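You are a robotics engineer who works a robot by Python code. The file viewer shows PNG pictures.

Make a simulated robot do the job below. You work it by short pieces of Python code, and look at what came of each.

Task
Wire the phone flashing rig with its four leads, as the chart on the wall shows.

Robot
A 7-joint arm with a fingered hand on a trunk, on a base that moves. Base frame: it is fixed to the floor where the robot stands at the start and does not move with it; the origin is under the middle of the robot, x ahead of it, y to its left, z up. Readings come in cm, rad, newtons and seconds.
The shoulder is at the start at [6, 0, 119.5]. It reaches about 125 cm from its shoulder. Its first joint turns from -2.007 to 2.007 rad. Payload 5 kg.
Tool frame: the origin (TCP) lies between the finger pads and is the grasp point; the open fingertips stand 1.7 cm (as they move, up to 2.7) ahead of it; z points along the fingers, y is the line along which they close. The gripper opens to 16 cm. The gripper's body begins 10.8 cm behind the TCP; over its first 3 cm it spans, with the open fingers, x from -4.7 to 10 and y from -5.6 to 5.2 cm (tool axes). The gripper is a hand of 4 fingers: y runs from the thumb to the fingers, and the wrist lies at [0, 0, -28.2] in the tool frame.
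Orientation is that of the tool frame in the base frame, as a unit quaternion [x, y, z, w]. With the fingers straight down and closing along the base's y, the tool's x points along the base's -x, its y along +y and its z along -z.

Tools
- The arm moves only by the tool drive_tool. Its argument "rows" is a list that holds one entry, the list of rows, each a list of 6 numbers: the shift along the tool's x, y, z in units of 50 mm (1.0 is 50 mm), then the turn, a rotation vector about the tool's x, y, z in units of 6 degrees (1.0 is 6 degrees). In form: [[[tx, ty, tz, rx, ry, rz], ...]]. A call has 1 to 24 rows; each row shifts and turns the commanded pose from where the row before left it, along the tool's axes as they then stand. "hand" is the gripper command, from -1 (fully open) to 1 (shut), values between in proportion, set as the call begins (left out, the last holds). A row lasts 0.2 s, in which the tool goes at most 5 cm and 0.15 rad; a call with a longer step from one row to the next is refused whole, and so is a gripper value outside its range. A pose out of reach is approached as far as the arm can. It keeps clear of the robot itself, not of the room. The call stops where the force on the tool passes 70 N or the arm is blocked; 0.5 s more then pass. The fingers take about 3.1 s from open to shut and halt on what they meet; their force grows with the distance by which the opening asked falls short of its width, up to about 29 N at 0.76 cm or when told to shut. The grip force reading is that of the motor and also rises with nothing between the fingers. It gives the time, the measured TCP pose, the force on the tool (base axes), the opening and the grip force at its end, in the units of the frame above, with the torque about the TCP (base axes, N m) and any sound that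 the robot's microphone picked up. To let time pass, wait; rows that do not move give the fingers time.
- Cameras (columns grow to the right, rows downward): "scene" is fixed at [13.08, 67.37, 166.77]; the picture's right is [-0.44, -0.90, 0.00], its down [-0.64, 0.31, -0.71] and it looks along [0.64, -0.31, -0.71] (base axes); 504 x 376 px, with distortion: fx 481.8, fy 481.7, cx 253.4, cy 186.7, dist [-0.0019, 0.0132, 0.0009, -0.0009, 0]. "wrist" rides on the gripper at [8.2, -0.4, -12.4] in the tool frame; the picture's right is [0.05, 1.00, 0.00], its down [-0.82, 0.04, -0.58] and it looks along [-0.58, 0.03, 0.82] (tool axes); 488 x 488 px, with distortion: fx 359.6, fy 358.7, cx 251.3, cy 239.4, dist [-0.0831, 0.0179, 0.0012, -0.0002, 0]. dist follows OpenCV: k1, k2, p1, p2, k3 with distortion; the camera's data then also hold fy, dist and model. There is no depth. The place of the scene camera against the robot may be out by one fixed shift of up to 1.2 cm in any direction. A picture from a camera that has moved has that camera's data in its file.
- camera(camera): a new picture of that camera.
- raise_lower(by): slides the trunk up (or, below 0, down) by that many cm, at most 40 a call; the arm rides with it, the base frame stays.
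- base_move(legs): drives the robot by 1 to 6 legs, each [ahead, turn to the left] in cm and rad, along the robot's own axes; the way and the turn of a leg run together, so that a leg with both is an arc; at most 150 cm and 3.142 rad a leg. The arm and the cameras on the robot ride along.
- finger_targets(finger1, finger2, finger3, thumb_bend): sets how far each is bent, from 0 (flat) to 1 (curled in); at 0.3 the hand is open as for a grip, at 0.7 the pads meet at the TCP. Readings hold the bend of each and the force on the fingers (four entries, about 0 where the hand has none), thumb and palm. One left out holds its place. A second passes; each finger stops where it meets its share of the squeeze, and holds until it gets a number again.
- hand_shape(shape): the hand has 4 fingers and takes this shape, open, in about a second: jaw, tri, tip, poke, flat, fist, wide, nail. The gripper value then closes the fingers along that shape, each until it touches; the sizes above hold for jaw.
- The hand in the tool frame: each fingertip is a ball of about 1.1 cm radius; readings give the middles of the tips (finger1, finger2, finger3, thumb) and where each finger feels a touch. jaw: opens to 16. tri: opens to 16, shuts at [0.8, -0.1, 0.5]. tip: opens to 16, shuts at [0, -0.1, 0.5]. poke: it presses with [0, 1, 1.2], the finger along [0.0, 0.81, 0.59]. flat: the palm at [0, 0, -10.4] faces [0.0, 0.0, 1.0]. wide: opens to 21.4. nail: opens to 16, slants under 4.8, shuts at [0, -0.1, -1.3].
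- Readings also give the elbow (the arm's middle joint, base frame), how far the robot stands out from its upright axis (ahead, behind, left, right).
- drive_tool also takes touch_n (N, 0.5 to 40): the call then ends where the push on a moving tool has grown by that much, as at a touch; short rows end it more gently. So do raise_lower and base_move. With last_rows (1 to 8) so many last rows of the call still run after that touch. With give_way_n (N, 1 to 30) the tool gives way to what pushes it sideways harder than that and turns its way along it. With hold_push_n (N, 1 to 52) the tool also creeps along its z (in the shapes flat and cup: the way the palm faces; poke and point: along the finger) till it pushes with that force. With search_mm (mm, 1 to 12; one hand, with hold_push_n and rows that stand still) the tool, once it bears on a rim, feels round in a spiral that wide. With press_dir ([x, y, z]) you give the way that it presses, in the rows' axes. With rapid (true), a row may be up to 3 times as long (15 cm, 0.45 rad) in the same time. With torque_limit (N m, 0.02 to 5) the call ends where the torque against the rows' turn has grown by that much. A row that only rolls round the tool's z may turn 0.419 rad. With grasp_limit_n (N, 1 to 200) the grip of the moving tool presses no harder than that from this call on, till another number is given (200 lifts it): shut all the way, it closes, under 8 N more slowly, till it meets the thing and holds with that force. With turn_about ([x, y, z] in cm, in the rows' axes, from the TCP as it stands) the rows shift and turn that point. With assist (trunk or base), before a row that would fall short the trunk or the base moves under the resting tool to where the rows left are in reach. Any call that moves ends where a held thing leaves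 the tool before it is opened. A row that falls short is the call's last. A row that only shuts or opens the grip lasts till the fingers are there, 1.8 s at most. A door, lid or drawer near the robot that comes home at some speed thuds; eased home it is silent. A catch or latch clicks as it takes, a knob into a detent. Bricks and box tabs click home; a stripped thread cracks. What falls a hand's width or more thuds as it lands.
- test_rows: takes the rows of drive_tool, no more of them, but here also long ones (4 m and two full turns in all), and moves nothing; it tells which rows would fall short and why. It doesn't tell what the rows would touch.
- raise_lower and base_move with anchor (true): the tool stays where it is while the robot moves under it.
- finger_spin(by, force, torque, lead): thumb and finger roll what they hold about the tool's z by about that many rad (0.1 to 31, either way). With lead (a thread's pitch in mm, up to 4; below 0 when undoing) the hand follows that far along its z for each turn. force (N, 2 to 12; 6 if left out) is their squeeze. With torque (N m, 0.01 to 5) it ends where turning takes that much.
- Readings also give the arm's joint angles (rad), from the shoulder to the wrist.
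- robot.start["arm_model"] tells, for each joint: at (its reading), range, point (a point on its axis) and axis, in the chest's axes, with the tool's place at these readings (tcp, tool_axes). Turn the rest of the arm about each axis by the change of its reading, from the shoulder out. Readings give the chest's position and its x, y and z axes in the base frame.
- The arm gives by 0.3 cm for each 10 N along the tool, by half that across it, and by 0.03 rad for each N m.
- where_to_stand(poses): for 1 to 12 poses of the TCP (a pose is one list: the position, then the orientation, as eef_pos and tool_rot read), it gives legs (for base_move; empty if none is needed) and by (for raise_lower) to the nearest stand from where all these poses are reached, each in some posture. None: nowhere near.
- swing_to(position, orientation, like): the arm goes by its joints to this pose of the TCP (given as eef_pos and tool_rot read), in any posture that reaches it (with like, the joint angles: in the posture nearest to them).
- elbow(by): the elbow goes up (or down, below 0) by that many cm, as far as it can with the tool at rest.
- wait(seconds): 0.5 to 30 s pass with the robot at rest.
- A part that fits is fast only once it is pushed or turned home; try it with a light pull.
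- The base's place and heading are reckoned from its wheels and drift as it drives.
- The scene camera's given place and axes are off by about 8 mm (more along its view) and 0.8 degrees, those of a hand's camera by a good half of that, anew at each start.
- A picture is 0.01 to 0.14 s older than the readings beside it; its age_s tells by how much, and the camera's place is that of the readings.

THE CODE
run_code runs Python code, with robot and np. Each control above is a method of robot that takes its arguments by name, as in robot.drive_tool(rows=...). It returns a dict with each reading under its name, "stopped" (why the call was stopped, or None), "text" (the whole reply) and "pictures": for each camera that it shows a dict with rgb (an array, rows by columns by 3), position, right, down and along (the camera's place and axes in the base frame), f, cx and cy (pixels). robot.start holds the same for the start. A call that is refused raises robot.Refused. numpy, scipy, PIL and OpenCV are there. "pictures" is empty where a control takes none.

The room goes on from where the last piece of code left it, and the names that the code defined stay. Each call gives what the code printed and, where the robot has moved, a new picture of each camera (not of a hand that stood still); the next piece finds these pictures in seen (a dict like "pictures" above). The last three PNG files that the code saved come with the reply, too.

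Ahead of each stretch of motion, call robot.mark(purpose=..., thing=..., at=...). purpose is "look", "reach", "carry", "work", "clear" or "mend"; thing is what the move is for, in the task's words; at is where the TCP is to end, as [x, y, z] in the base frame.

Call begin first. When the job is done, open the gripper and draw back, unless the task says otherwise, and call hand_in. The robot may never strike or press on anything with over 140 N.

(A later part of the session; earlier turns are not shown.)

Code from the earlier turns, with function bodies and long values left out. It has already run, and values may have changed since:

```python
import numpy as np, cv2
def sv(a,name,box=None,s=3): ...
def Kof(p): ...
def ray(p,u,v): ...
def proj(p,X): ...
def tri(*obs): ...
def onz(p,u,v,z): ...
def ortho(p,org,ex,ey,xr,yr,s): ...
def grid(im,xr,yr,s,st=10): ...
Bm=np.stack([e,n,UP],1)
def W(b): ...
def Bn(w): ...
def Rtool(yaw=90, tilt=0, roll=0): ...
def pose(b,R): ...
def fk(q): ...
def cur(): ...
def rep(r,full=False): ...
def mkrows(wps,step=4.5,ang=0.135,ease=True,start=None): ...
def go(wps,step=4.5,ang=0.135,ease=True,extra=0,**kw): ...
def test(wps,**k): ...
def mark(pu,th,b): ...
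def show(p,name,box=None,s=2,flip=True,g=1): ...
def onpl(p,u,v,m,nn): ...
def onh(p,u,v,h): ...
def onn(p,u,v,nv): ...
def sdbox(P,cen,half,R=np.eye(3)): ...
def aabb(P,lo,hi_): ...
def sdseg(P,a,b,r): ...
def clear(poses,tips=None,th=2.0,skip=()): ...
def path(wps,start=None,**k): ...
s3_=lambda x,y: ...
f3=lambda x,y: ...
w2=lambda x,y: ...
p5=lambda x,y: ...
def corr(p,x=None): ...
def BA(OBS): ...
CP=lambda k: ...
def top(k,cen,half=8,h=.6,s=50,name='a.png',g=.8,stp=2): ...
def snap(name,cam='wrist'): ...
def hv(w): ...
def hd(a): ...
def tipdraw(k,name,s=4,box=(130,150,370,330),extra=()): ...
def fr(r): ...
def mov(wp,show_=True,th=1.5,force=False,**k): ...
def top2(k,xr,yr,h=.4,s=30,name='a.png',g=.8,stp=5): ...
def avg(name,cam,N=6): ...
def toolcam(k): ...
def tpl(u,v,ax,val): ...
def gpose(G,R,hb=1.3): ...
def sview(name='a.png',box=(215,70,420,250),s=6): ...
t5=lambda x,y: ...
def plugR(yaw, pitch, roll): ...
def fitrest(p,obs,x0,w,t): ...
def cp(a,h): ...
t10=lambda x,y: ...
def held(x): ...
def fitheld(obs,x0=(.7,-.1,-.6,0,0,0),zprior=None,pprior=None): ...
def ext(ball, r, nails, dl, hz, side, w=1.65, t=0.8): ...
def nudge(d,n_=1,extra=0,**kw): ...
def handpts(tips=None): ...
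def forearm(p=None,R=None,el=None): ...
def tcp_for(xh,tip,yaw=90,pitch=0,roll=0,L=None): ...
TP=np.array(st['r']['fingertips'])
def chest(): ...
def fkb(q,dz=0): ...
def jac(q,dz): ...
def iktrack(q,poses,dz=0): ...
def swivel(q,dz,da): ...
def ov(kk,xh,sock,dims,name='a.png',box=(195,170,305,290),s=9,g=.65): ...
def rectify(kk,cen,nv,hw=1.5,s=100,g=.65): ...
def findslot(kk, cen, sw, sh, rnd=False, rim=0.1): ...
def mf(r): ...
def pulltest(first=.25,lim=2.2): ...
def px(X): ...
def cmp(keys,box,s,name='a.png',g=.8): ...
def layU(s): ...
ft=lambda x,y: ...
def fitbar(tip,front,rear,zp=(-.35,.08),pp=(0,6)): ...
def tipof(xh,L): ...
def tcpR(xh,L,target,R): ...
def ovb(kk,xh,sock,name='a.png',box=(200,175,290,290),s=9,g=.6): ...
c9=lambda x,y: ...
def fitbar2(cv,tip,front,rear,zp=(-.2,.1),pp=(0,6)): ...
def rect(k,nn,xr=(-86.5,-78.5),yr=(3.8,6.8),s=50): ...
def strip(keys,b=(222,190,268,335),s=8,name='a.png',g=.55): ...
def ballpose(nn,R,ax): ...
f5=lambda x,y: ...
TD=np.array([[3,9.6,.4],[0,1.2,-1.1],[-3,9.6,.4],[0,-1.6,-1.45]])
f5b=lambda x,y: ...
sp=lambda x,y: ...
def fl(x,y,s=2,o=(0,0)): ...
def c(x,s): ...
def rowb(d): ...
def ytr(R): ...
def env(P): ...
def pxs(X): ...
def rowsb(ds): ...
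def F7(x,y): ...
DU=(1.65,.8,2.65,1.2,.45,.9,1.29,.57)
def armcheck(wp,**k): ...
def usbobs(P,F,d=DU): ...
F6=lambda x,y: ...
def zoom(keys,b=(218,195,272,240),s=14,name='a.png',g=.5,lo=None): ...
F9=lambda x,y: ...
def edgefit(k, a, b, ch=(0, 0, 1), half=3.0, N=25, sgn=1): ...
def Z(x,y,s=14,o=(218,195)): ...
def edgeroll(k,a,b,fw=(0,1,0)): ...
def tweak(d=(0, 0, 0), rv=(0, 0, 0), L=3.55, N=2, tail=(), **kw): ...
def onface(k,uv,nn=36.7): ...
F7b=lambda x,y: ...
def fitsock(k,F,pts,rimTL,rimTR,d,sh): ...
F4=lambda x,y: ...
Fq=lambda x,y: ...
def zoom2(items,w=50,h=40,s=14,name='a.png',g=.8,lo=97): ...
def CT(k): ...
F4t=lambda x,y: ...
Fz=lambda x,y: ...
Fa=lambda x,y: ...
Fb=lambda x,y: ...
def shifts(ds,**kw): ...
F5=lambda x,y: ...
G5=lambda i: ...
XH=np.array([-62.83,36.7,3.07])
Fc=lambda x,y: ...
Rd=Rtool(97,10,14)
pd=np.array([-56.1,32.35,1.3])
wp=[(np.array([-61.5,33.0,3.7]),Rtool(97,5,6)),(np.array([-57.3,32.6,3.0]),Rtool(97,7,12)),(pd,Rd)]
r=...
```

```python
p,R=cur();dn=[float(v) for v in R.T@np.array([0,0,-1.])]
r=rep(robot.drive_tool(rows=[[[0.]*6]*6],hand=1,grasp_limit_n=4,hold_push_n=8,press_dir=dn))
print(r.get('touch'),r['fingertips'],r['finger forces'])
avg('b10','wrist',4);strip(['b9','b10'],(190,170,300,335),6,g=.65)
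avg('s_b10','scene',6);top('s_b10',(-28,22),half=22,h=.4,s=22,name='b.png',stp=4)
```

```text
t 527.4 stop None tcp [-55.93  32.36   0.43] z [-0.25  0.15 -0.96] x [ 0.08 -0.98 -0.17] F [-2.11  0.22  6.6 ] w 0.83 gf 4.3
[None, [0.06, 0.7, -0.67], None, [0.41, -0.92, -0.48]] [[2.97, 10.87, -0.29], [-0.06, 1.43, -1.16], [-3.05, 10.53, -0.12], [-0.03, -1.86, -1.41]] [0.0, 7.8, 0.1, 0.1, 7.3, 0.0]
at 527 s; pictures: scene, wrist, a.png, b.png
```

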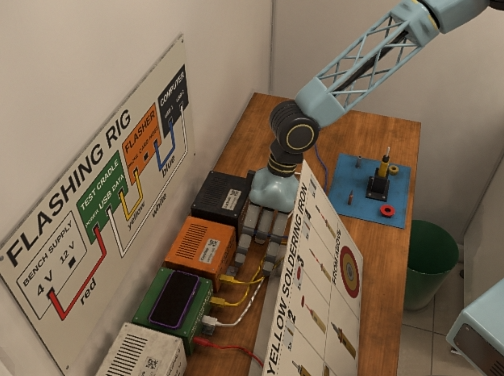

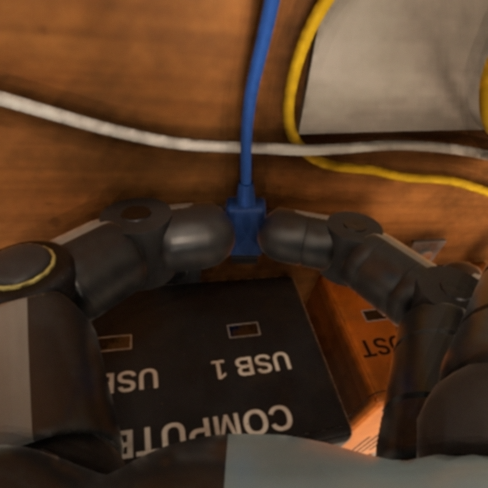

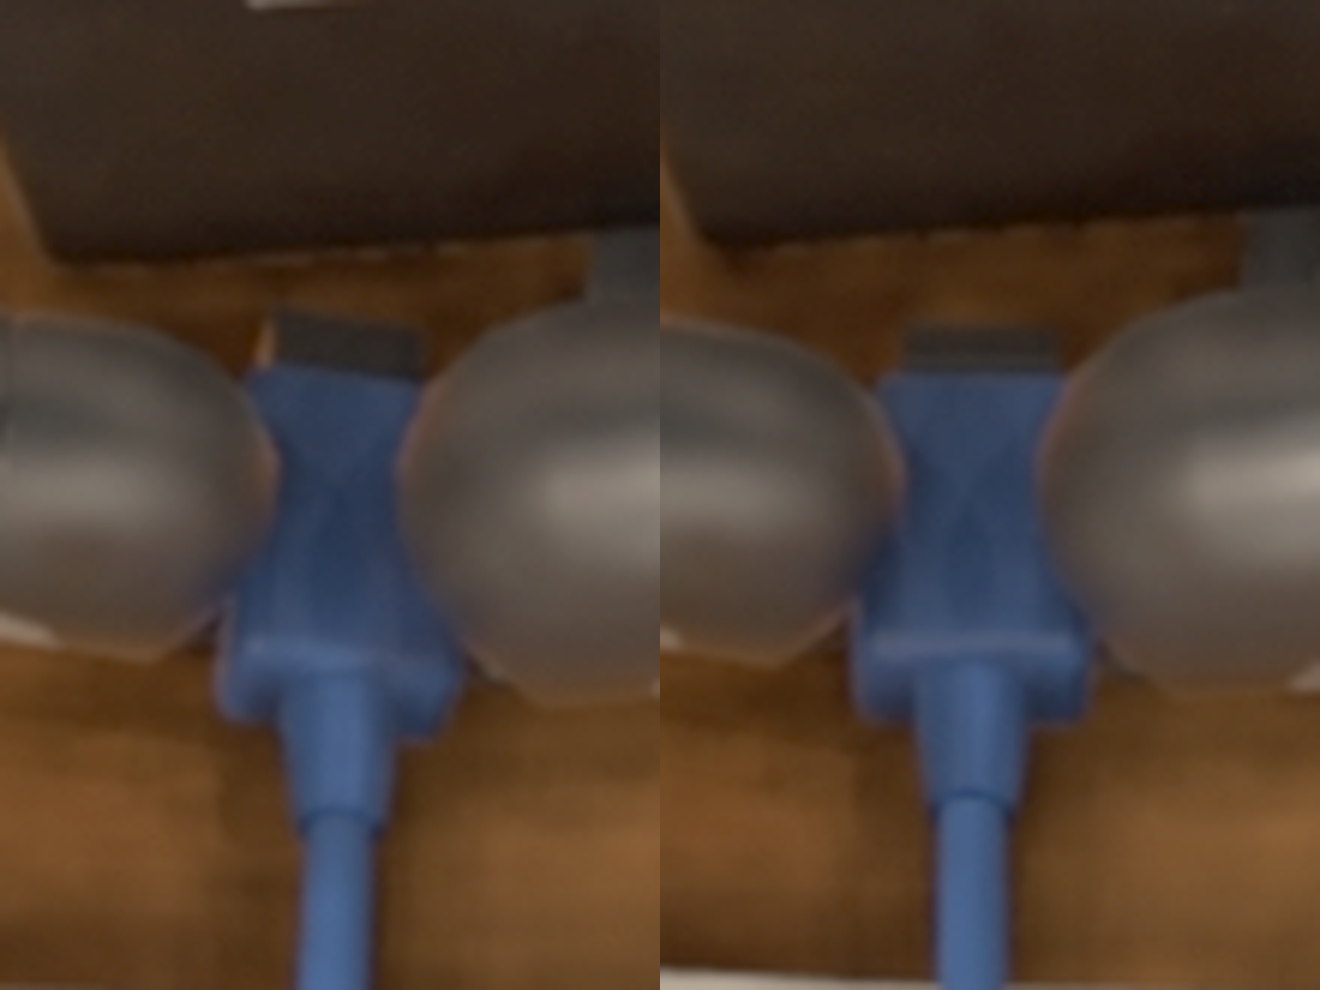

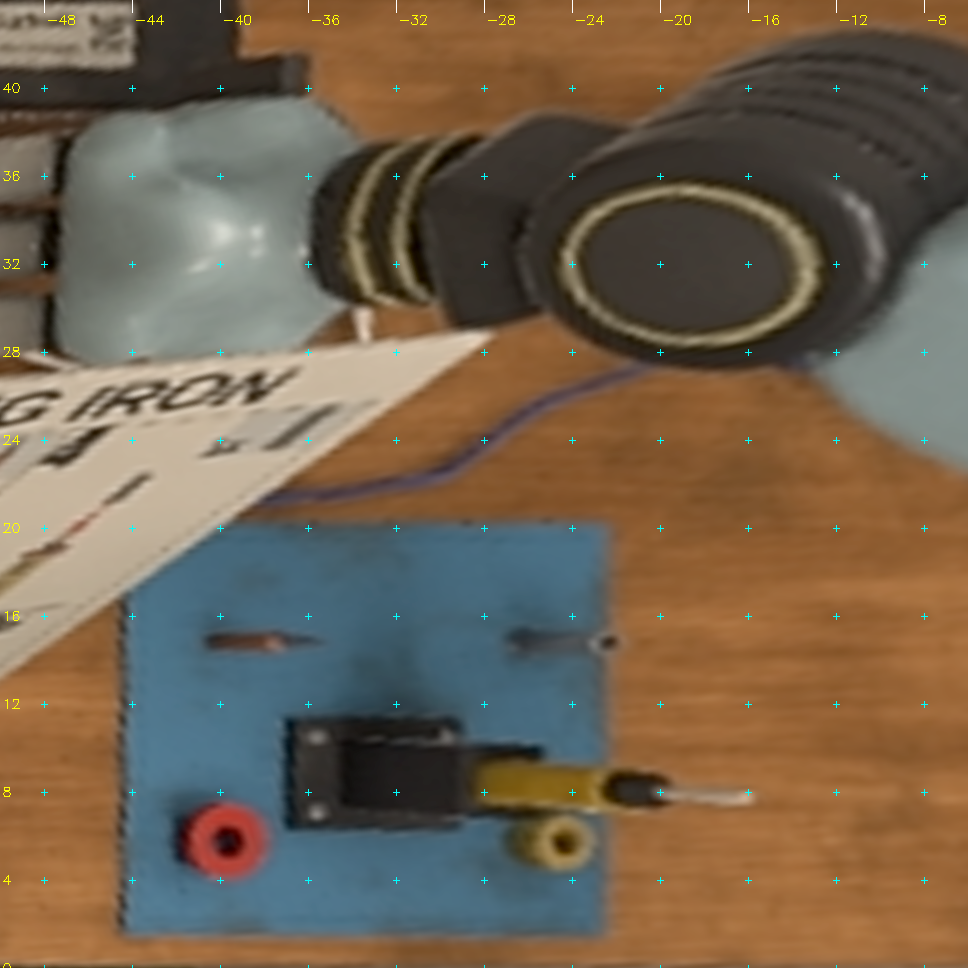

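```python
r=shifts([(0,0,.08),(0,0,0),(0,0,0),(.03,-.22,0),(0,0,0)],hand=hv(1.6))
print(r.get('touch'),r['fingertips'],r['finger forces'])
avg('b11','wrist',4);strip(['b10','b11'],(190,170,300,335),6,g=.65)
```

```text
t 529.4 stop None tcp [-56.08  32.2    0.5 ] z [-0.24  0.15 -0.96] x [ 0.08 -0.98 -0.17] F [-1.43  1.4   6.5 ] w 1.65 gf 0.0
[None, None, None, [0.26, -4.64, -0.69]] [[3.02, 12.45, -1.47], [0.02, 1.89, -1.2], [-2.91, 12.5, -1.48], [-0.03, -2.1, -1.44]] [0.0, 0.2, 0.0, 0.0, 6.3, 0.0]
at 529 s; pictures: scene, wrist, a.png
```

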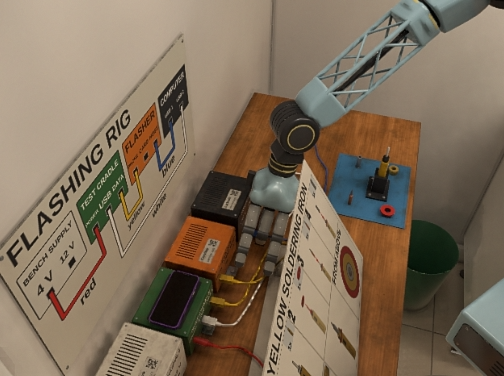

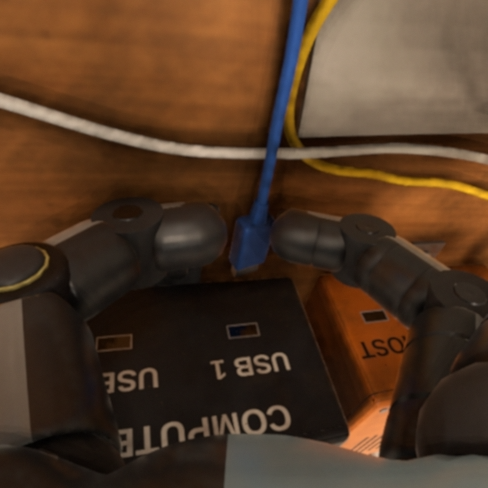

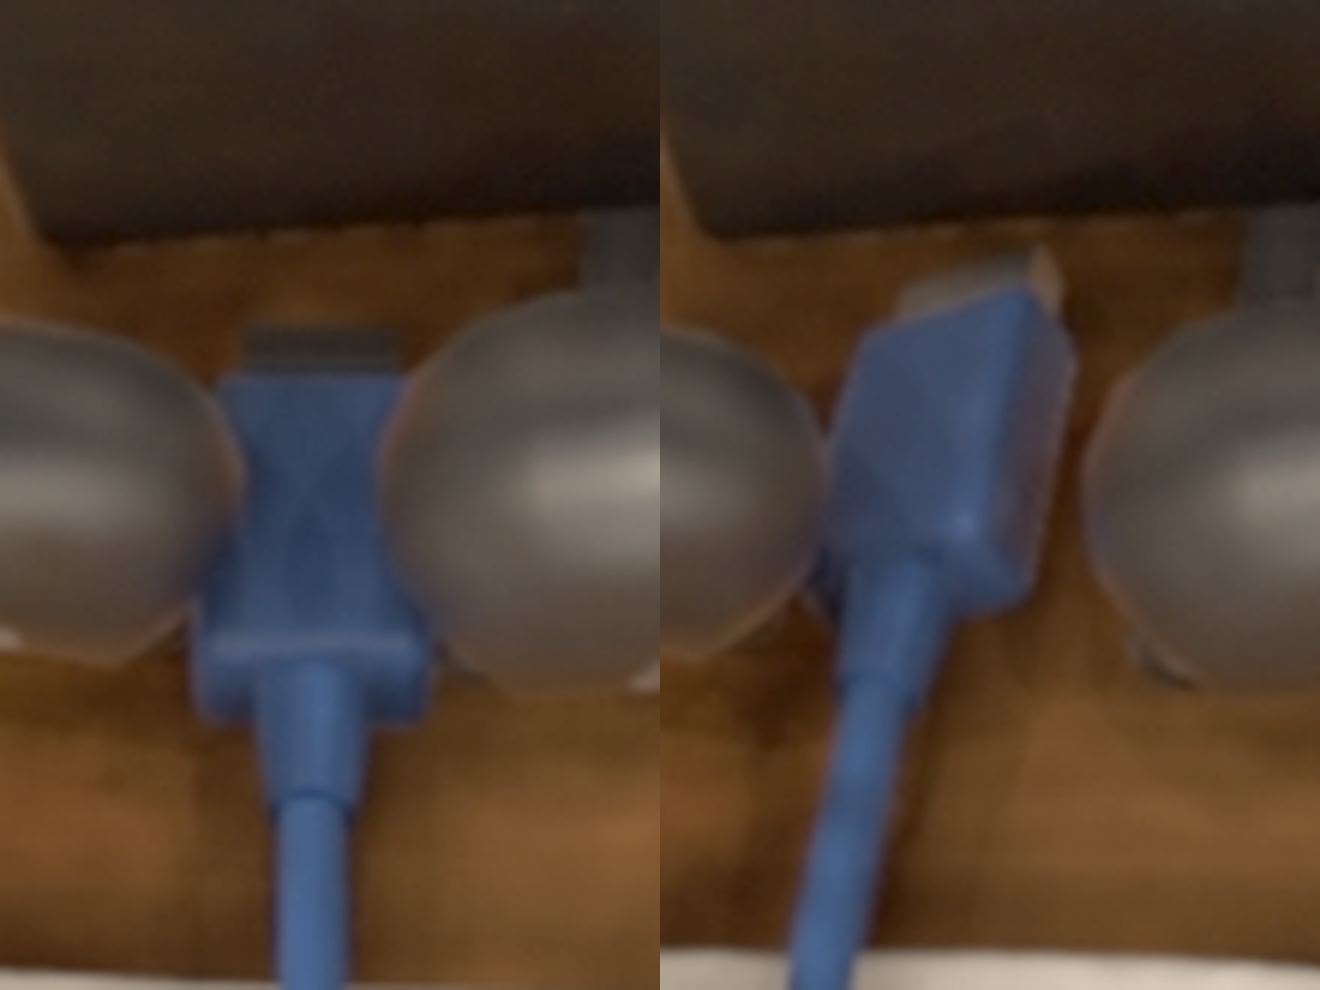

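```python
zoom(['b11'],b=(205,205,275,290),s=13,g=.6,lo=97)
Pb=dict(tTL=(903,288),tTR=(1035,245),fTL=(866,330),fTR=(1028,283),rTR=(970,525),rBR=(1025,598))
xq=fitheld(usbobs(Pb,F6,DU),(0,0,0,-8,-12,-35),zprior=(-.1,.15))
p,R=cur();o,Rh=held(xq);Rb=Bm.T@R@Rh;print('rear',p+Bm.T@R@o,'fw',Rb[:,0],'left',Rb[:,1],'tip',p+Bm.T@R@tipof(xq,3.55))
strip(['W14','W15','W17','W18'],(190,170,300,335),4,name='b.png',g=.65)
```

```text
held [ -0.09   0.39   0.24  -8.35 -11.73 -31.07] sd [0.1  0.02 0.14 0.41 0.68 1.17] rms 1.0856502052321577
rear [-56.52  32.27   0.37] fw [ 0.01  1.   -0.06] left [-0.96 -0.01 -0.28] tip [-56.48  35.82   0.16]
at 529 s; pictures: a.png, b.png
```

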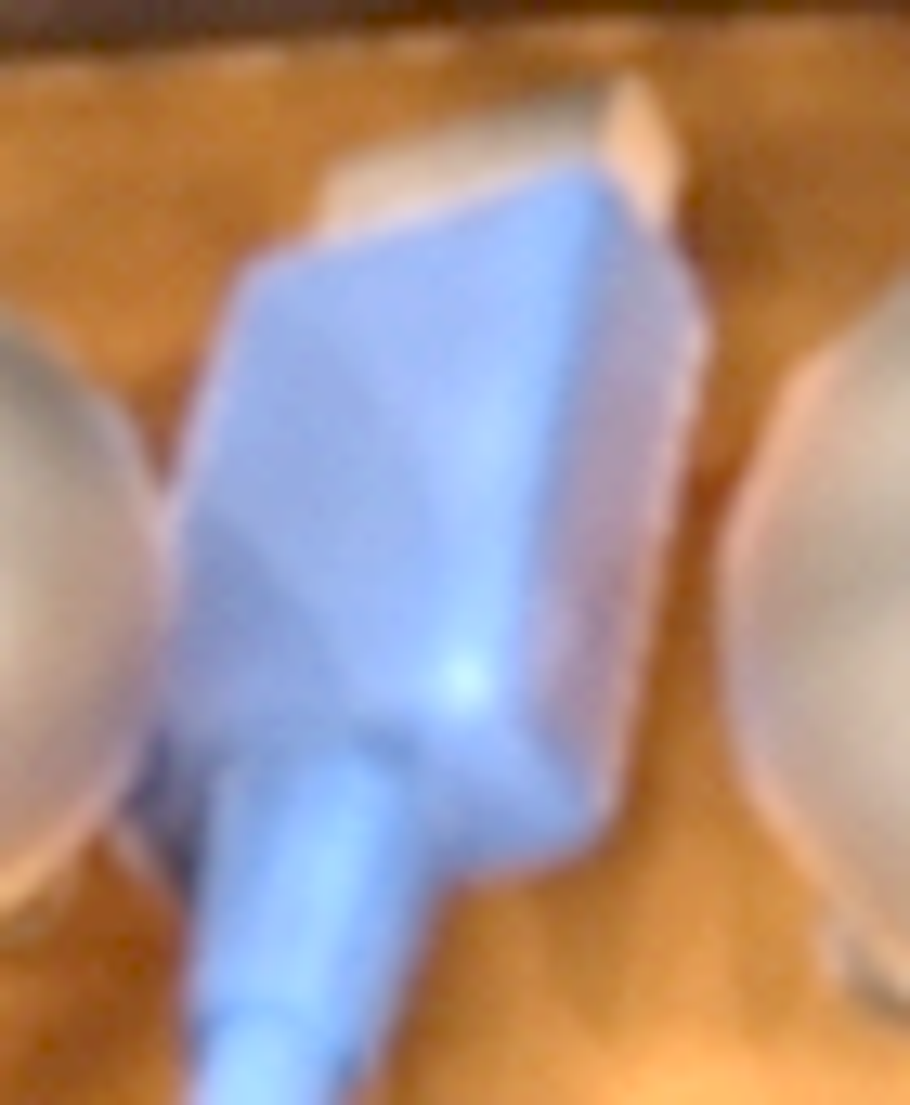

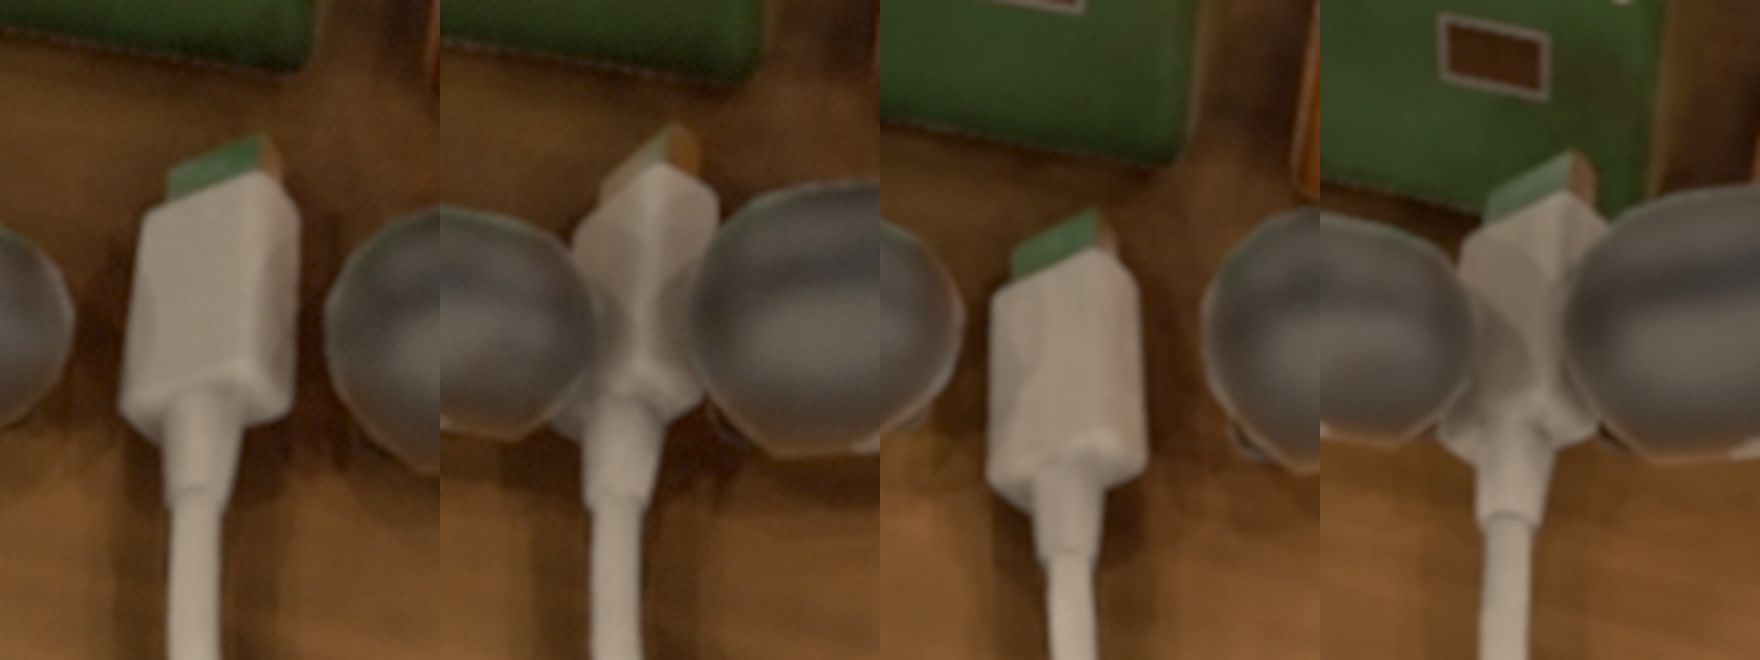

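```python
Rg=Rtool(94.5,5,7);pg=gpose((-56.4,32.8),Rg,1.3);pg[2]=.42;print(pg,clear([(pg-[0,0,.3],Rg)]),clear([(pg-[0,0,.3],Rg)],tips=TD))
for yw,ti,ro in((91,3,38),(91,5,38),(91,3,34),(91,8,38)):
    x_=np.array([.8,-.2,-.3,0,-ti,-ro]);Rt=Rtool(yw,ti,ro)
    print(yw,ti,ro,[{k:v[:2] for k,v in clear([(tcpR(x_,3.55,XH+[0,dep,0],Rt),Rt)],th=.8,tips=TP).items()} for dep in(-.6,.9)],armcheck([(tcpR(x_,3.55,XH+[0,0,0],Rt),Rt)])[0][-1])
mark('reach','blue lead',pg)
r=go([(pg,Rg)],step=.3,ang=.05,ease=False);print(r.get('touch'),r['fingertips'],r['finger forces'])
avg('b12','wrist',4);strip(['b11','b12'],(190,170,300,335),6,g=.65)
```

```text
[-56.71  32.89   0.42] {'board': (1.37, 'wrist', 0), 'flasher': (0.83, 'f3', 0), 'computer': (1.9, 'palm', 0), 'table': (0.07, 'th', 0), 'pPHONE': (0.38, 'f3', 0)} {'board': (1.37, 'wrist', 0), 'strut': (1.7, 'f1', 0), 'flasher': (0.45, 'f3', 0), 'computer': (1.5, 'f3', 0), 'table': (-0.47, 'f1', 0)}
91 3 38 [{'computer': (0.44, 'palm')}, {'flasher': (0.62, 'th'), 'computer': (0.36, 'palm')}] 6.4
91 5 38 [{'computer': (0.55, 'palm')}, {'flasher': (0.67, 'th'), 'computer': (0.53, 'palm')}] 6.2
91 3 34 [{}, {'flasher': (0.62, 'th'), 'computer': (0.47, 'th')}] 5.2
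91 8 38 [{}, {'flasher': (0.73, 'th'), 'computer': (0.71, 'palm')}] 5.9
t 530.8 stop None tcp [-56.78  32.96   0.39] z [-0.13  0.07 -0.99] x [ 0.07 -0.99 -0.08] F [-0.1  -0.63  0.5 ] w 1.69 gf 0.1
[None, None, None, [0.09, -2.3, -0.1]] [[3.02, 12.45, -1.47], [0.02, 1.89, -1.2], [-2.91, 12.5, -1.48], [-0.04, -2.17, -1.24]] [0.0, 0.0, 0.0, 0.0, 0.8, 0.0]
at 531 s; pictures: scene, wrist, a.png
```

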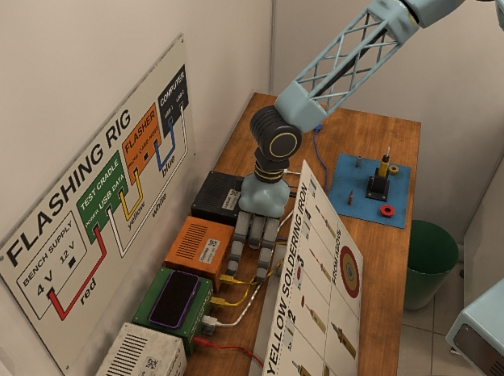

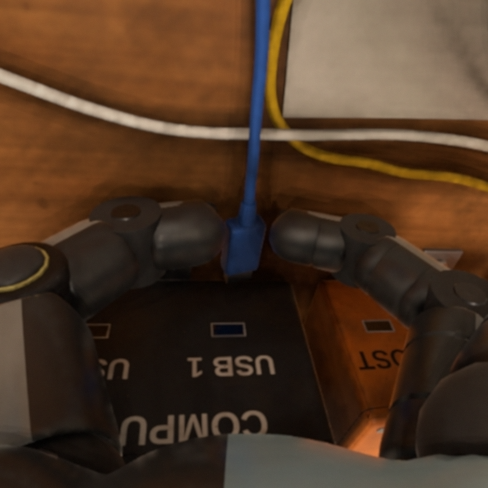

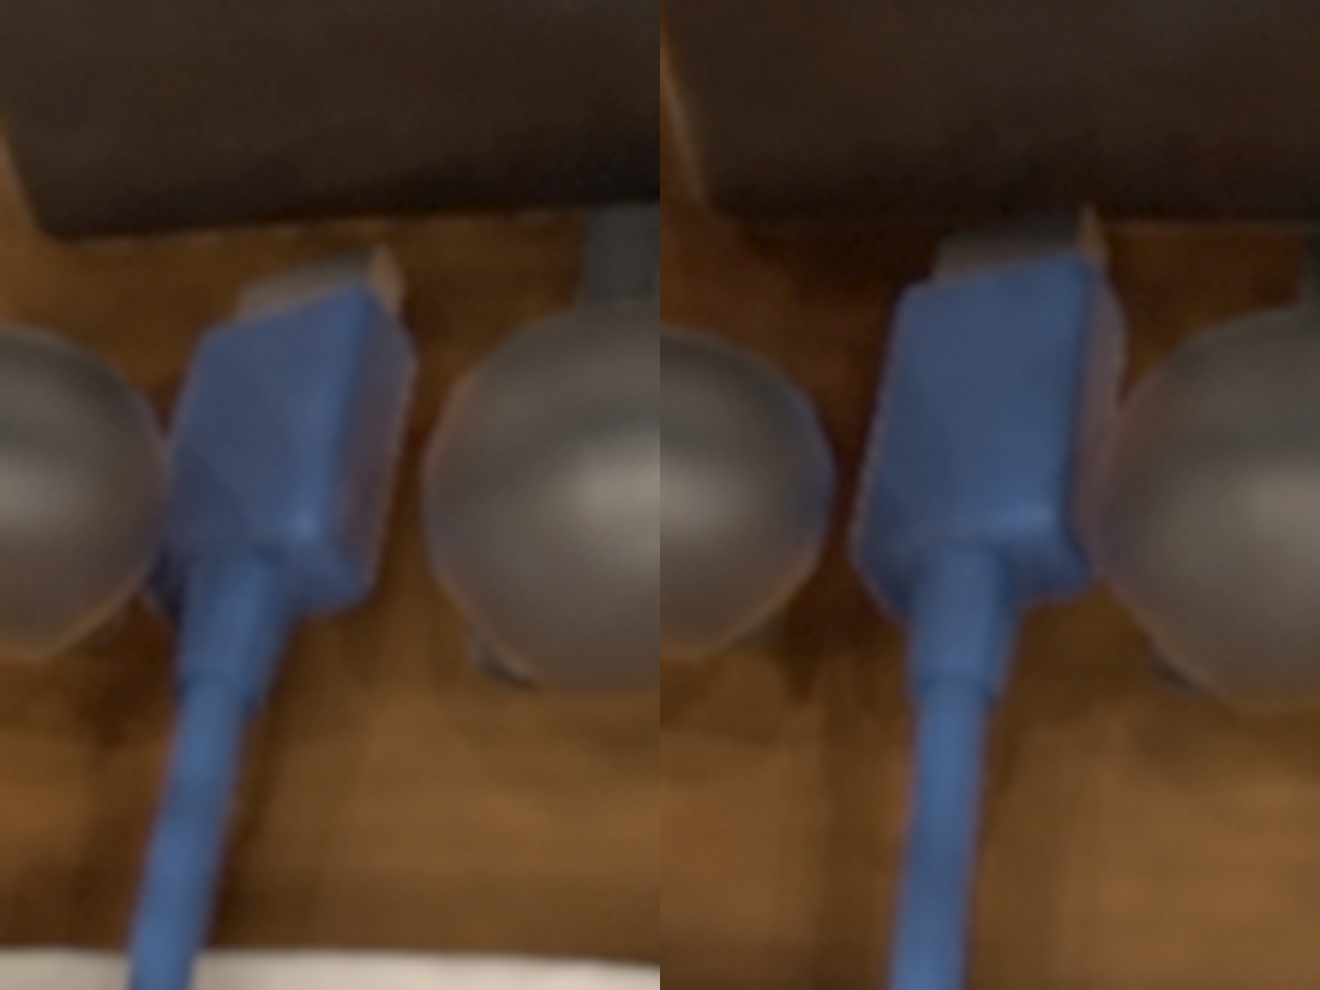

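```python
zoom(['b12'],b=(205,195,285,290),s=12,g=.6,lo=97)
Pb=dict(tTL=(942,238),tTR=(1087,205),fTL=(903,288),fTR=(1085,250),rTL=(853,545),rTR=(1050,520),rBR=(1090,592))
xq=fitheld(usbobs(Pb,F6,DU),(0,0,0,-5,-5,-20),zprior=(-.2,.08))
p,R=cur();o,Rh=held(xq);Rb=Bm.T@R@Rh;print('rear',p+Bm.T@R@o,'fw',Rb[:,0],'left',Rb[:,1],'tip',p+Bm.T@R@tipof(xq,3.55))
for yw,ti,ro in((94.5,5,7),(97,5,8),(98,6,9),(98,8,9)):
    Rg=Rtool(yw,ti,ro)
    for de in(0,.3):
        pg=p+[de,.7,-.05];print(yw,ti,ro,de,clear([(pg,Rg)],th=1.),clear([(pg,Rg)],tips=TD,th=1.))
```

```text
held [ -0.12  -0.1    0.04  -5.31  -7.53 -23.55] sd [0.05 0.01 0.08 0.36 0.55 1.01] rms 1.2798508473633359
rear [-56.7   33.09   0.35] fw [ 0.01  1.   -0.06] left [-0.96 -0.01 -0.27] tip [-56.67  36.64   0.13]
94.5 5 7 0 {'flasher': (0.05, 'f3', 0), 'table': (0.09, 'th', 0), 'pPHONE': (0.31, 'f3', 0)} {'flasher': (-0.33, 'f3', 0), 'table': (-0.25, 'f1', 0)}
94.5 5 7 0.3 {'flasher': (0.05, 'f3', 0), 'table': (0.09, 'th', 0), 'pPHONE': (0.61, 'f3', 0)} {'flasher': (-0.33, 'f3', 0), 'computer': (0.97, 'f3', 0), 'table': (-0.25, 'f1', 0)}
97 5 8 0 {'flasher': (0.4, 'f3', 0), 'table': (0.04, 'th', 0), 'pPHONE': (0.31, 'f3', 0)} {'flasher': (0.04, 'f3', 0), 'table': (-0.08, 'f1', 0)}
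97 5 8 0.3 {'flasher': (0.4, 'f3', 0), 'table': (0.04, 'th', 0), 'pPHONE': (0.61, 'f3', 0)} {'flasher': (0.04, 'f3', 0), 'table': (-0.08, 'f1', 0)}
98 6 9 0 {'flasher': (0.64, 'f3', 0), 'table': (0.0, 'th', 0), 'pPHONE': (0.42, 'f3', 0)} {'flasher': (0.23, 'f3', 0), 'table': (0.04, 'f1', 0)}
98 6 9 0.3 {'flasher': (0.64, 'f3', 0), 'table': (0.0, 'th', 0), 'pPHONE': (0.71, 'f3', 0)} {'flasher': (0.23, 'f3', 0), 'table': (0.04, 'f1', 0)}
98 8 9 0 {'flasher': (0.84, 'f3', 0), 'table': (-0.0, 'th', 0), 'pPHONE': (0.47, 'f3', 0)} {'flasher': (0.26, 'f3', 0), 'table': (-0.06, 'f1', 0)}
98 8 9 0.3 {'flasher': (0.84, 'f3', 0), 'table': (-0.0, 'th', 0), 'pPHONE': (0.76, 'f3', 0)} {'flasher': (0.26, 'f3', 0), 'table': (-0.06, 'f1', 0)}
at 531 s; pictures: a.png
```

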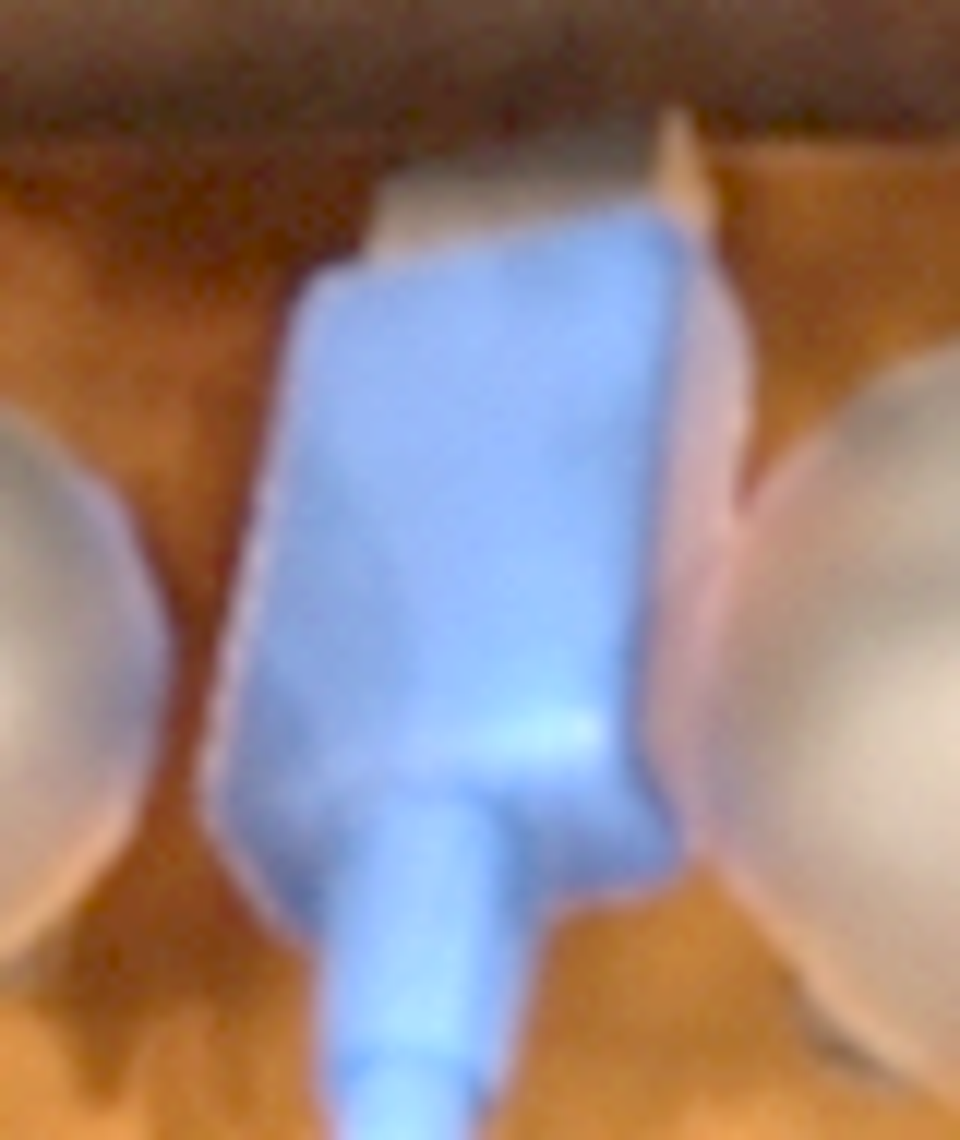

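```python
Rg=Rtool(98,6,9);pg=p+[.05,.78,.04]
print(clear([(pg,Rg)],th=1.),clear([(pg,Rg)],tips=TD,th=1.))
r=go([(p+[.02,.1,.08],Rtool(96,5.5,8)),(pg,Rg)],step=.3,ang=.04,ease=False,hand=hv(2.2),touch_n=4);print(r.get('touch'),r['fingertips'],r['finger forces'])
avg('b13','wrist',4);strip(['b12','b13'],(190,170,300,335),6,g=.65)
```

```text
{'flasher': (0.57, 'f3', 0), 'computer': (0.98, 'th', 0), 'table': (0.09, 'th', 0), 'pPHONE': (0.49, 'f3', 0)} {'flasher': (0.15, 'f3', 0), 'table': (0.13, 'f1', 0)}
t 532.4 stop stopped in row 4: the force on the tool changed by as much as was asked; the commanded pose now lies on the row's line, as far along as the tool got tcp [-56.64  33.41   0.29] z [-0.17  0.08 -0.98] x [ 0.12 -0.99 -0.1 ] F [-0.71 -2.02  0.1 ] w 2.18 gf 0.1
[None, None, None, [-0.76, -2.51, -0.15]] [[3.02, 12.45, -1.47], [-0.02, 2.12, -1.2], [-2.91, 12.5, -1.48], [-0.05, -2.42, -1.4]] [0.0, 0.0, 0.0, 0.0, 1.9, 0.0]
at 532 s; pictures: scene, wrist, a.png
```

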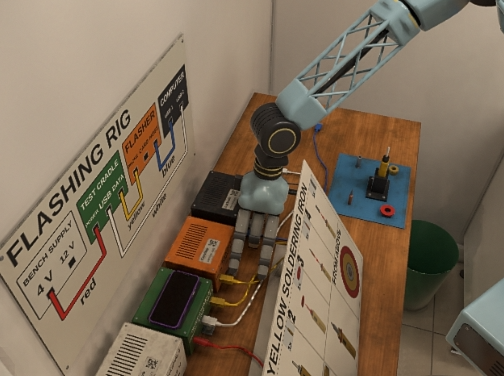

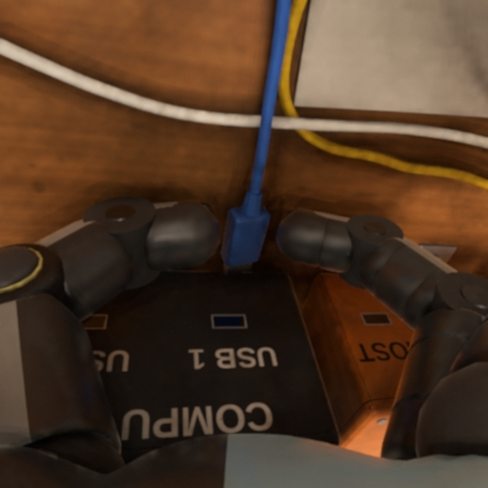

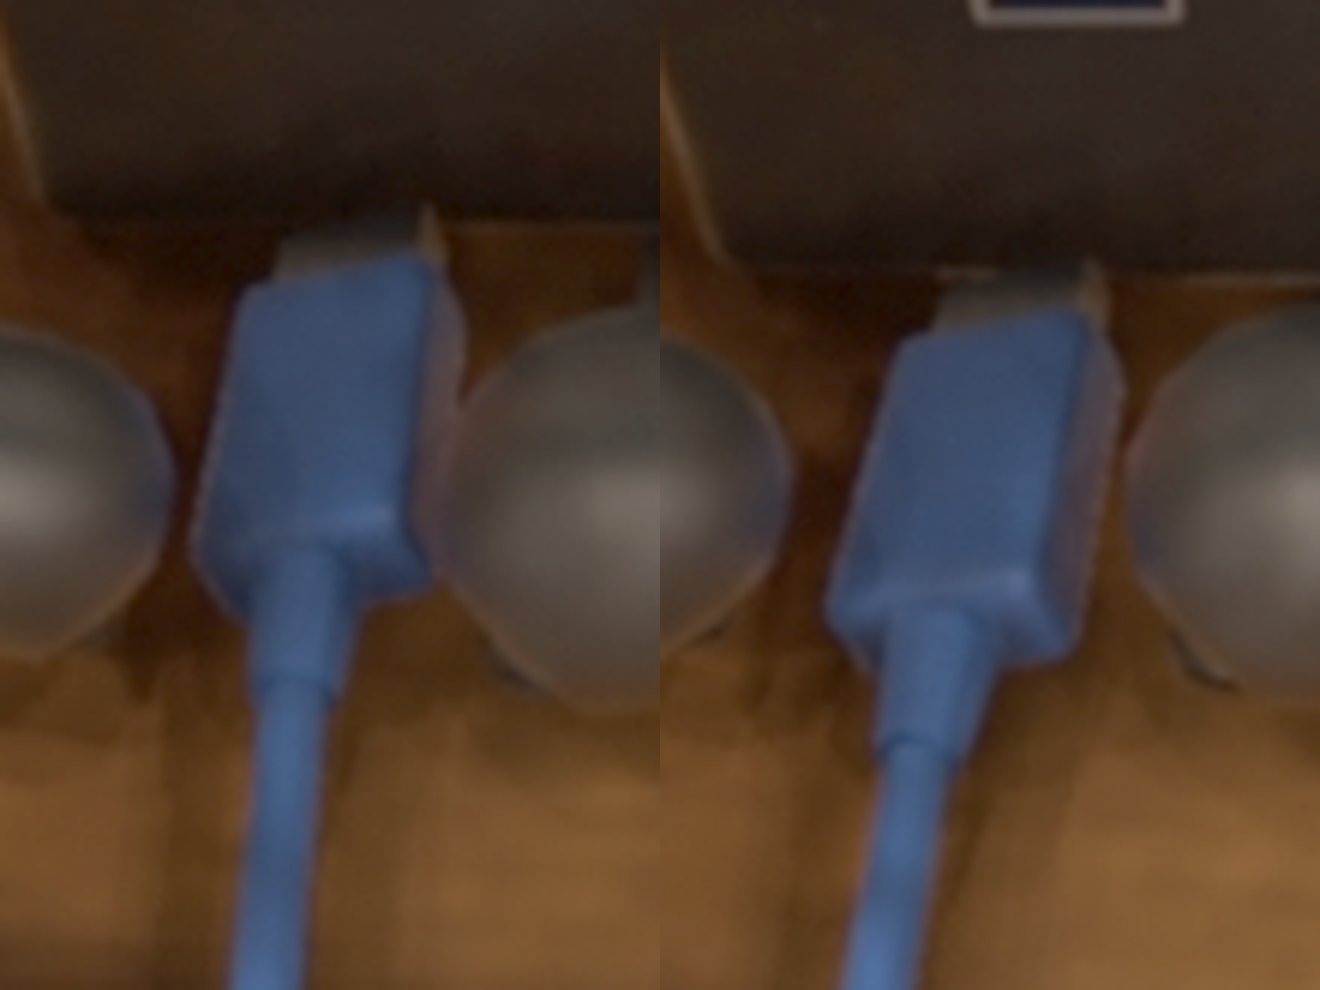

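```python
r=shifts([(-.06,0,.12),(-.04,.1,.03),(0,.13,0),(0,.13,0)],hand=hv(1.8),touch_n=4);print(r.get('touch'),r['finger forces'])
avg('b14','wrist',3);strip(['b13','b14'],(190,170,300,335),6,g=.65)
```

```text
t 533.7 stop None tcp [-56.8   33.72   0.47] z [-0.17  0.08 -0.98] x [ 0.12 -0.99 -0.1 ] F [-0.88 -0.82  1.1 ] w 1.82 gf 0.0
[None, None, None, [-0.36, -2.52, -0.25]] [0.0, 0.0, 0.0, 0.1, 0.6, 0.0]
at 534 s; pictures: scene, wrist, a.png
```

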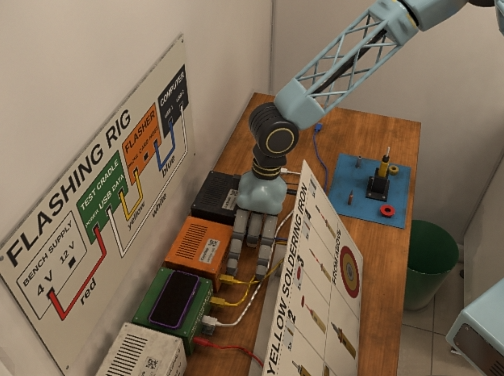

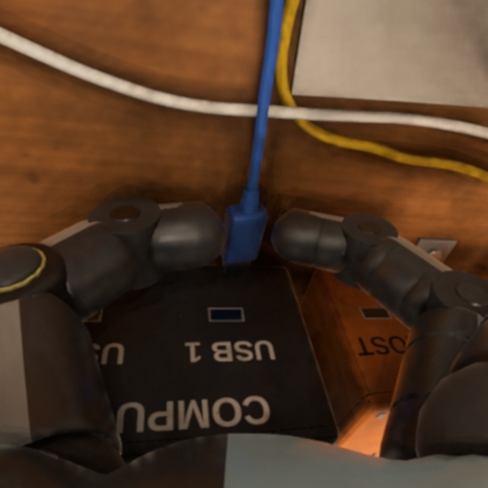

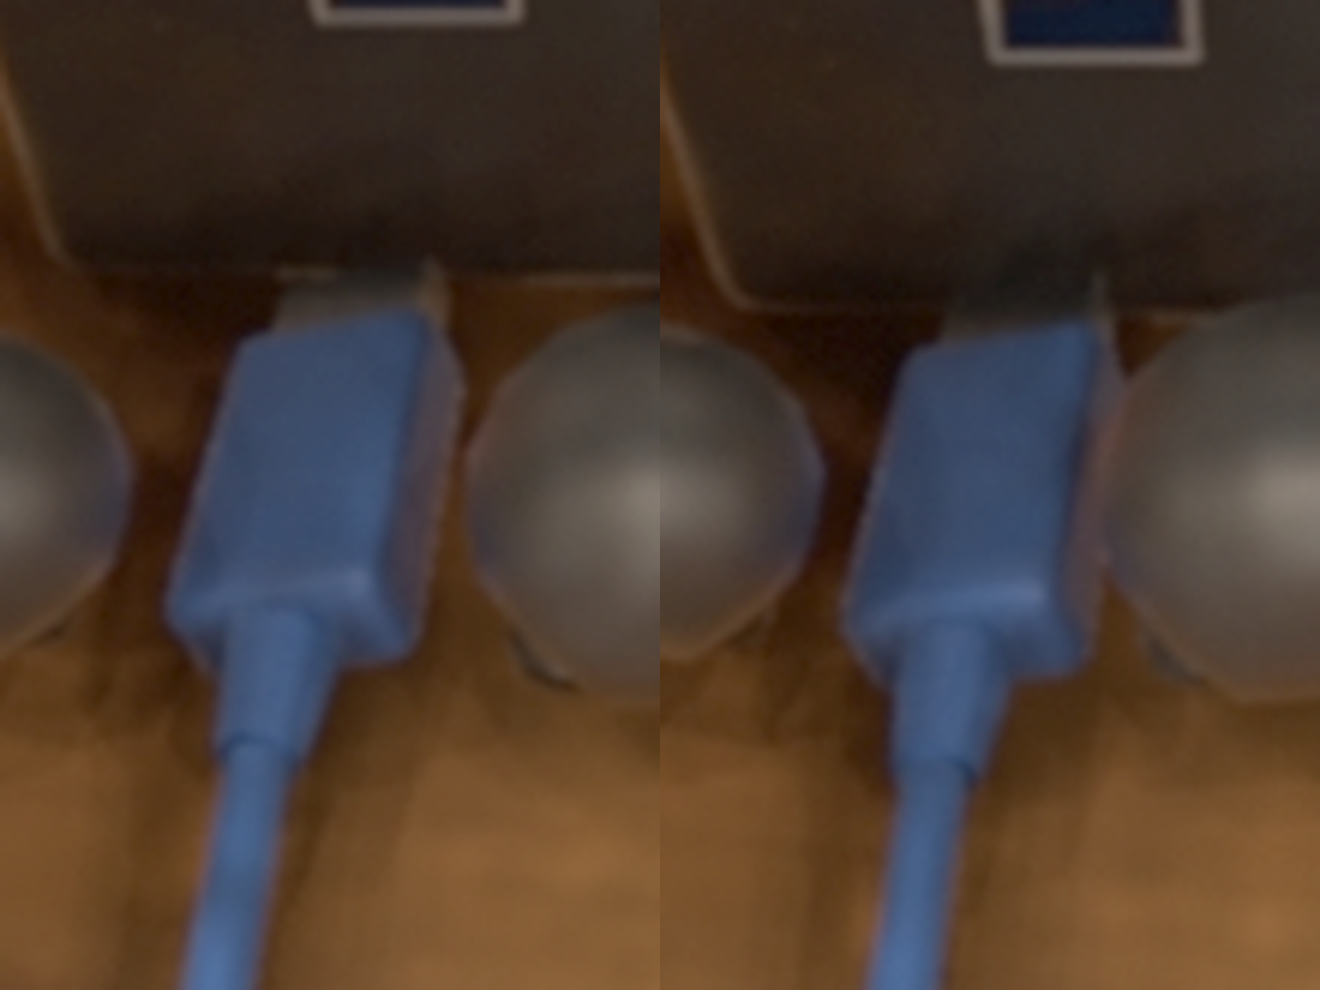

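```python
r=shifts([(-.06,.03,-.14),(0,.03,-.13)],hand=hv(1.45));print(r.get('touch'),r['finger forces'])
r=rep(robot.drive_tool(rows=[[[0.]*6]*3],hand=1,grasp_limit_n=20));print(r.get('touch'),r['fingertips'],r['finger forces'])
r=robot.finger_targets(finger1=0,finger3=0);rep(r);print(r.get('touch'),r['fingertips'],r['finger forces'])
avg('b15','wrist',6);strip(['w4','b15'],(190,170,300,335),6,g=.65)
```

```text
t 534.6 stop None tcp [-56.77  33.71   0.44] z [-0.17  0.08 -0.98] x [ 0.12 -0.99 -0.1 ] F [ 0.04 -0.92  3.4 ] w 1.44 gf 0.0
[None, None, None, [-0.07, -4.57, -0.69]] [0.1, 0.1, 0.1, 0.0, 3.5, 0.1]
t 536.2 stop None tcp [-56.77  33.83   0.46] z [-0.17  0.08 -0.98] x [ 0.12 -0.99 -0.1 ] F [-0.77 -1.67  5.  ] w 0.96 gf 5.3
[None, [0.16, 0.96, -0.32], None, [0.01, -0.67, -0.85]] [[3.05, 11.78, -0.94], [0.02, 1.49, -1.14], [-3.02, 11.4, -0.63], [0.01, -1.72, -1.41]] [0.0, 5.7, 0.1, 0.0, 5.1, 0.1]
t 537.3 stop None tcp [-56.77  33.83   0.46] z [-0.17  0.08 -0.98] x [ 0.12 -0.99 -0.1 ] F [ 0.19 -0.64  3.5 ] w 13.1 gf 5.4
[None, [0.13, 0.89, -0.26], None, [-0.02, -0.66, -0.81]] [[2.97, 12.56, -1.63], [0.02, 1.49, -1.14], [-3.03, 12.57, -1.64], [0.01, -1.72, -1.41]] [0.0, 5.8, 0.1, 0.0, 4.9, 0.1]
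at 537 s; pictures: scene, wrist, a.png
```

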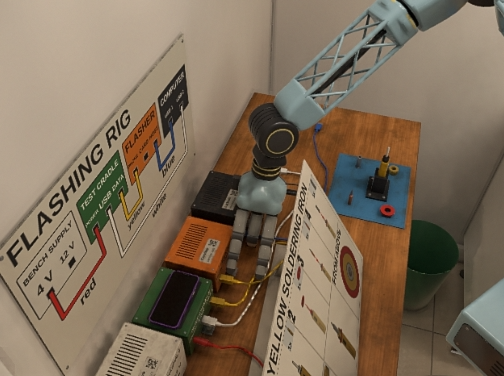

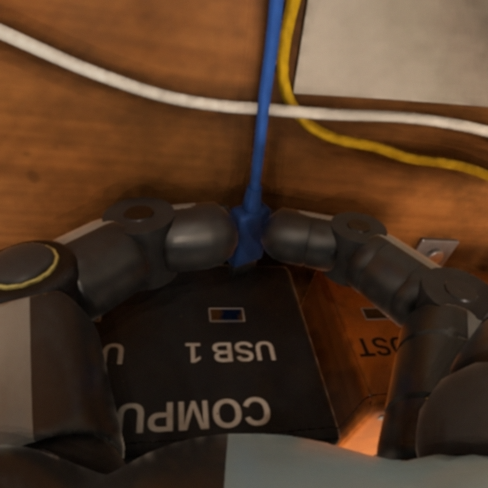

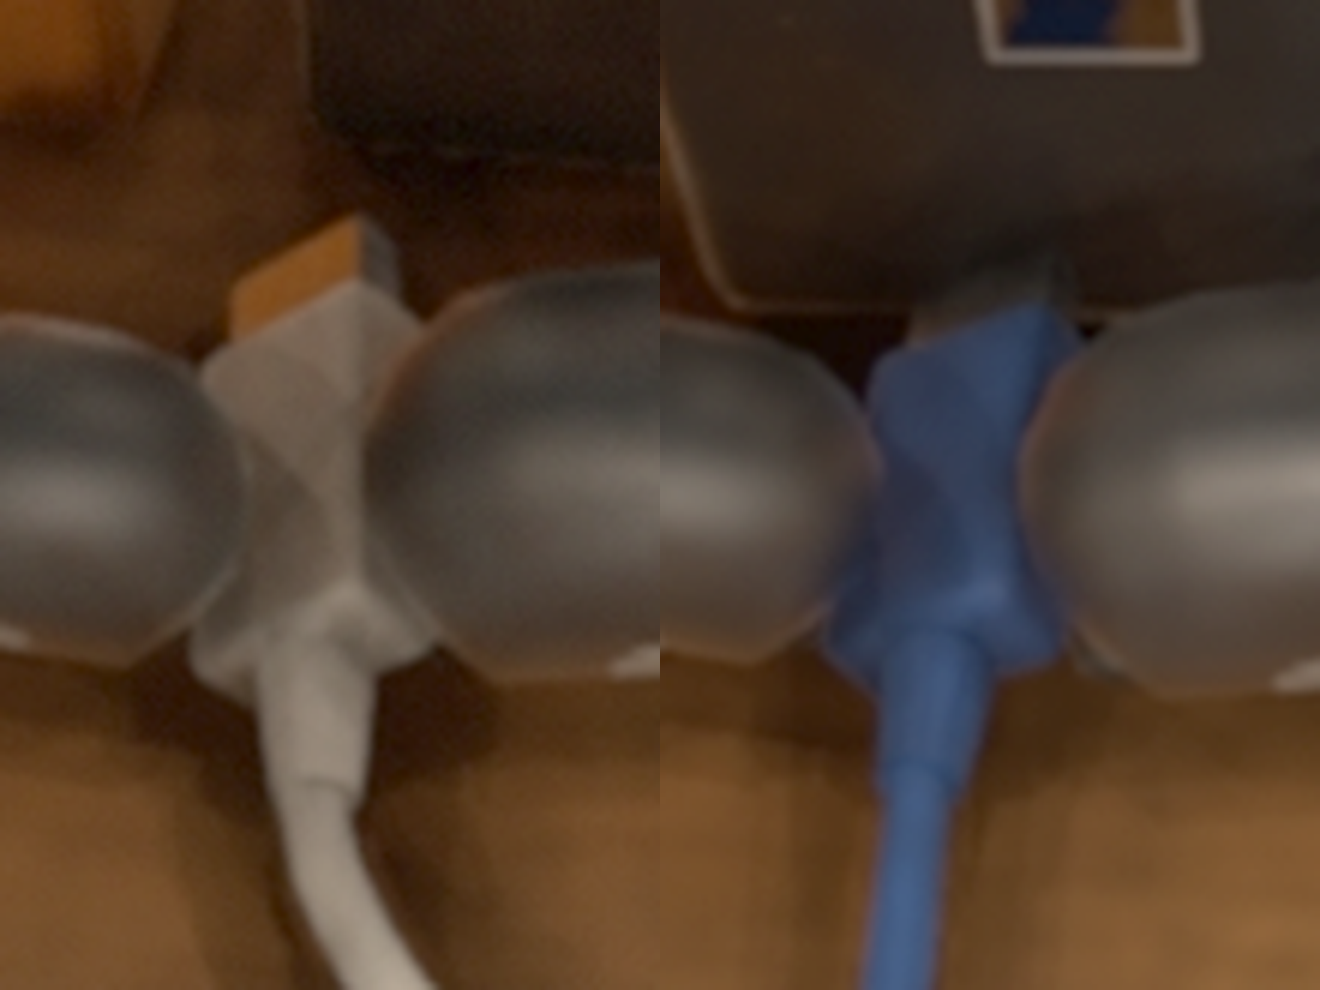

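```python
r=shifts([(0,-.12,0),(0,-.12,0),(0,0,0),(0,0,0),(0,0,0)],hand=1,grasp_limit_n=20);print(r.get('touch'),r['fingertips'],r['finger forces'])
avg('b16','wrist',6);strip(['w4','b16'],(190,170,300,335),6,g=.65)
```

```text
t 538.5 stop None tcp [-56.78  33.73   0.31] z [-0.17  0.08 -0.98] x [ 0.12 -0.99 -0.1 ] F [0.73 2.31 5.3 ] w 1.02 gf 5.6
[None, [0.2, 0.87, -0.31], None, [-0.01, -0.65, -0.77]] [[2.95, 11.67, -0.73], [0.02, 1.49, -1.14], [-3.0, 11.58, -0.74], [0.06, -1.65, -1.54]] [0.0, 6.6, 0.0, 0.0, 5.3, 0.0]
at 539 s; pictures: scene, wrist, a.png
```

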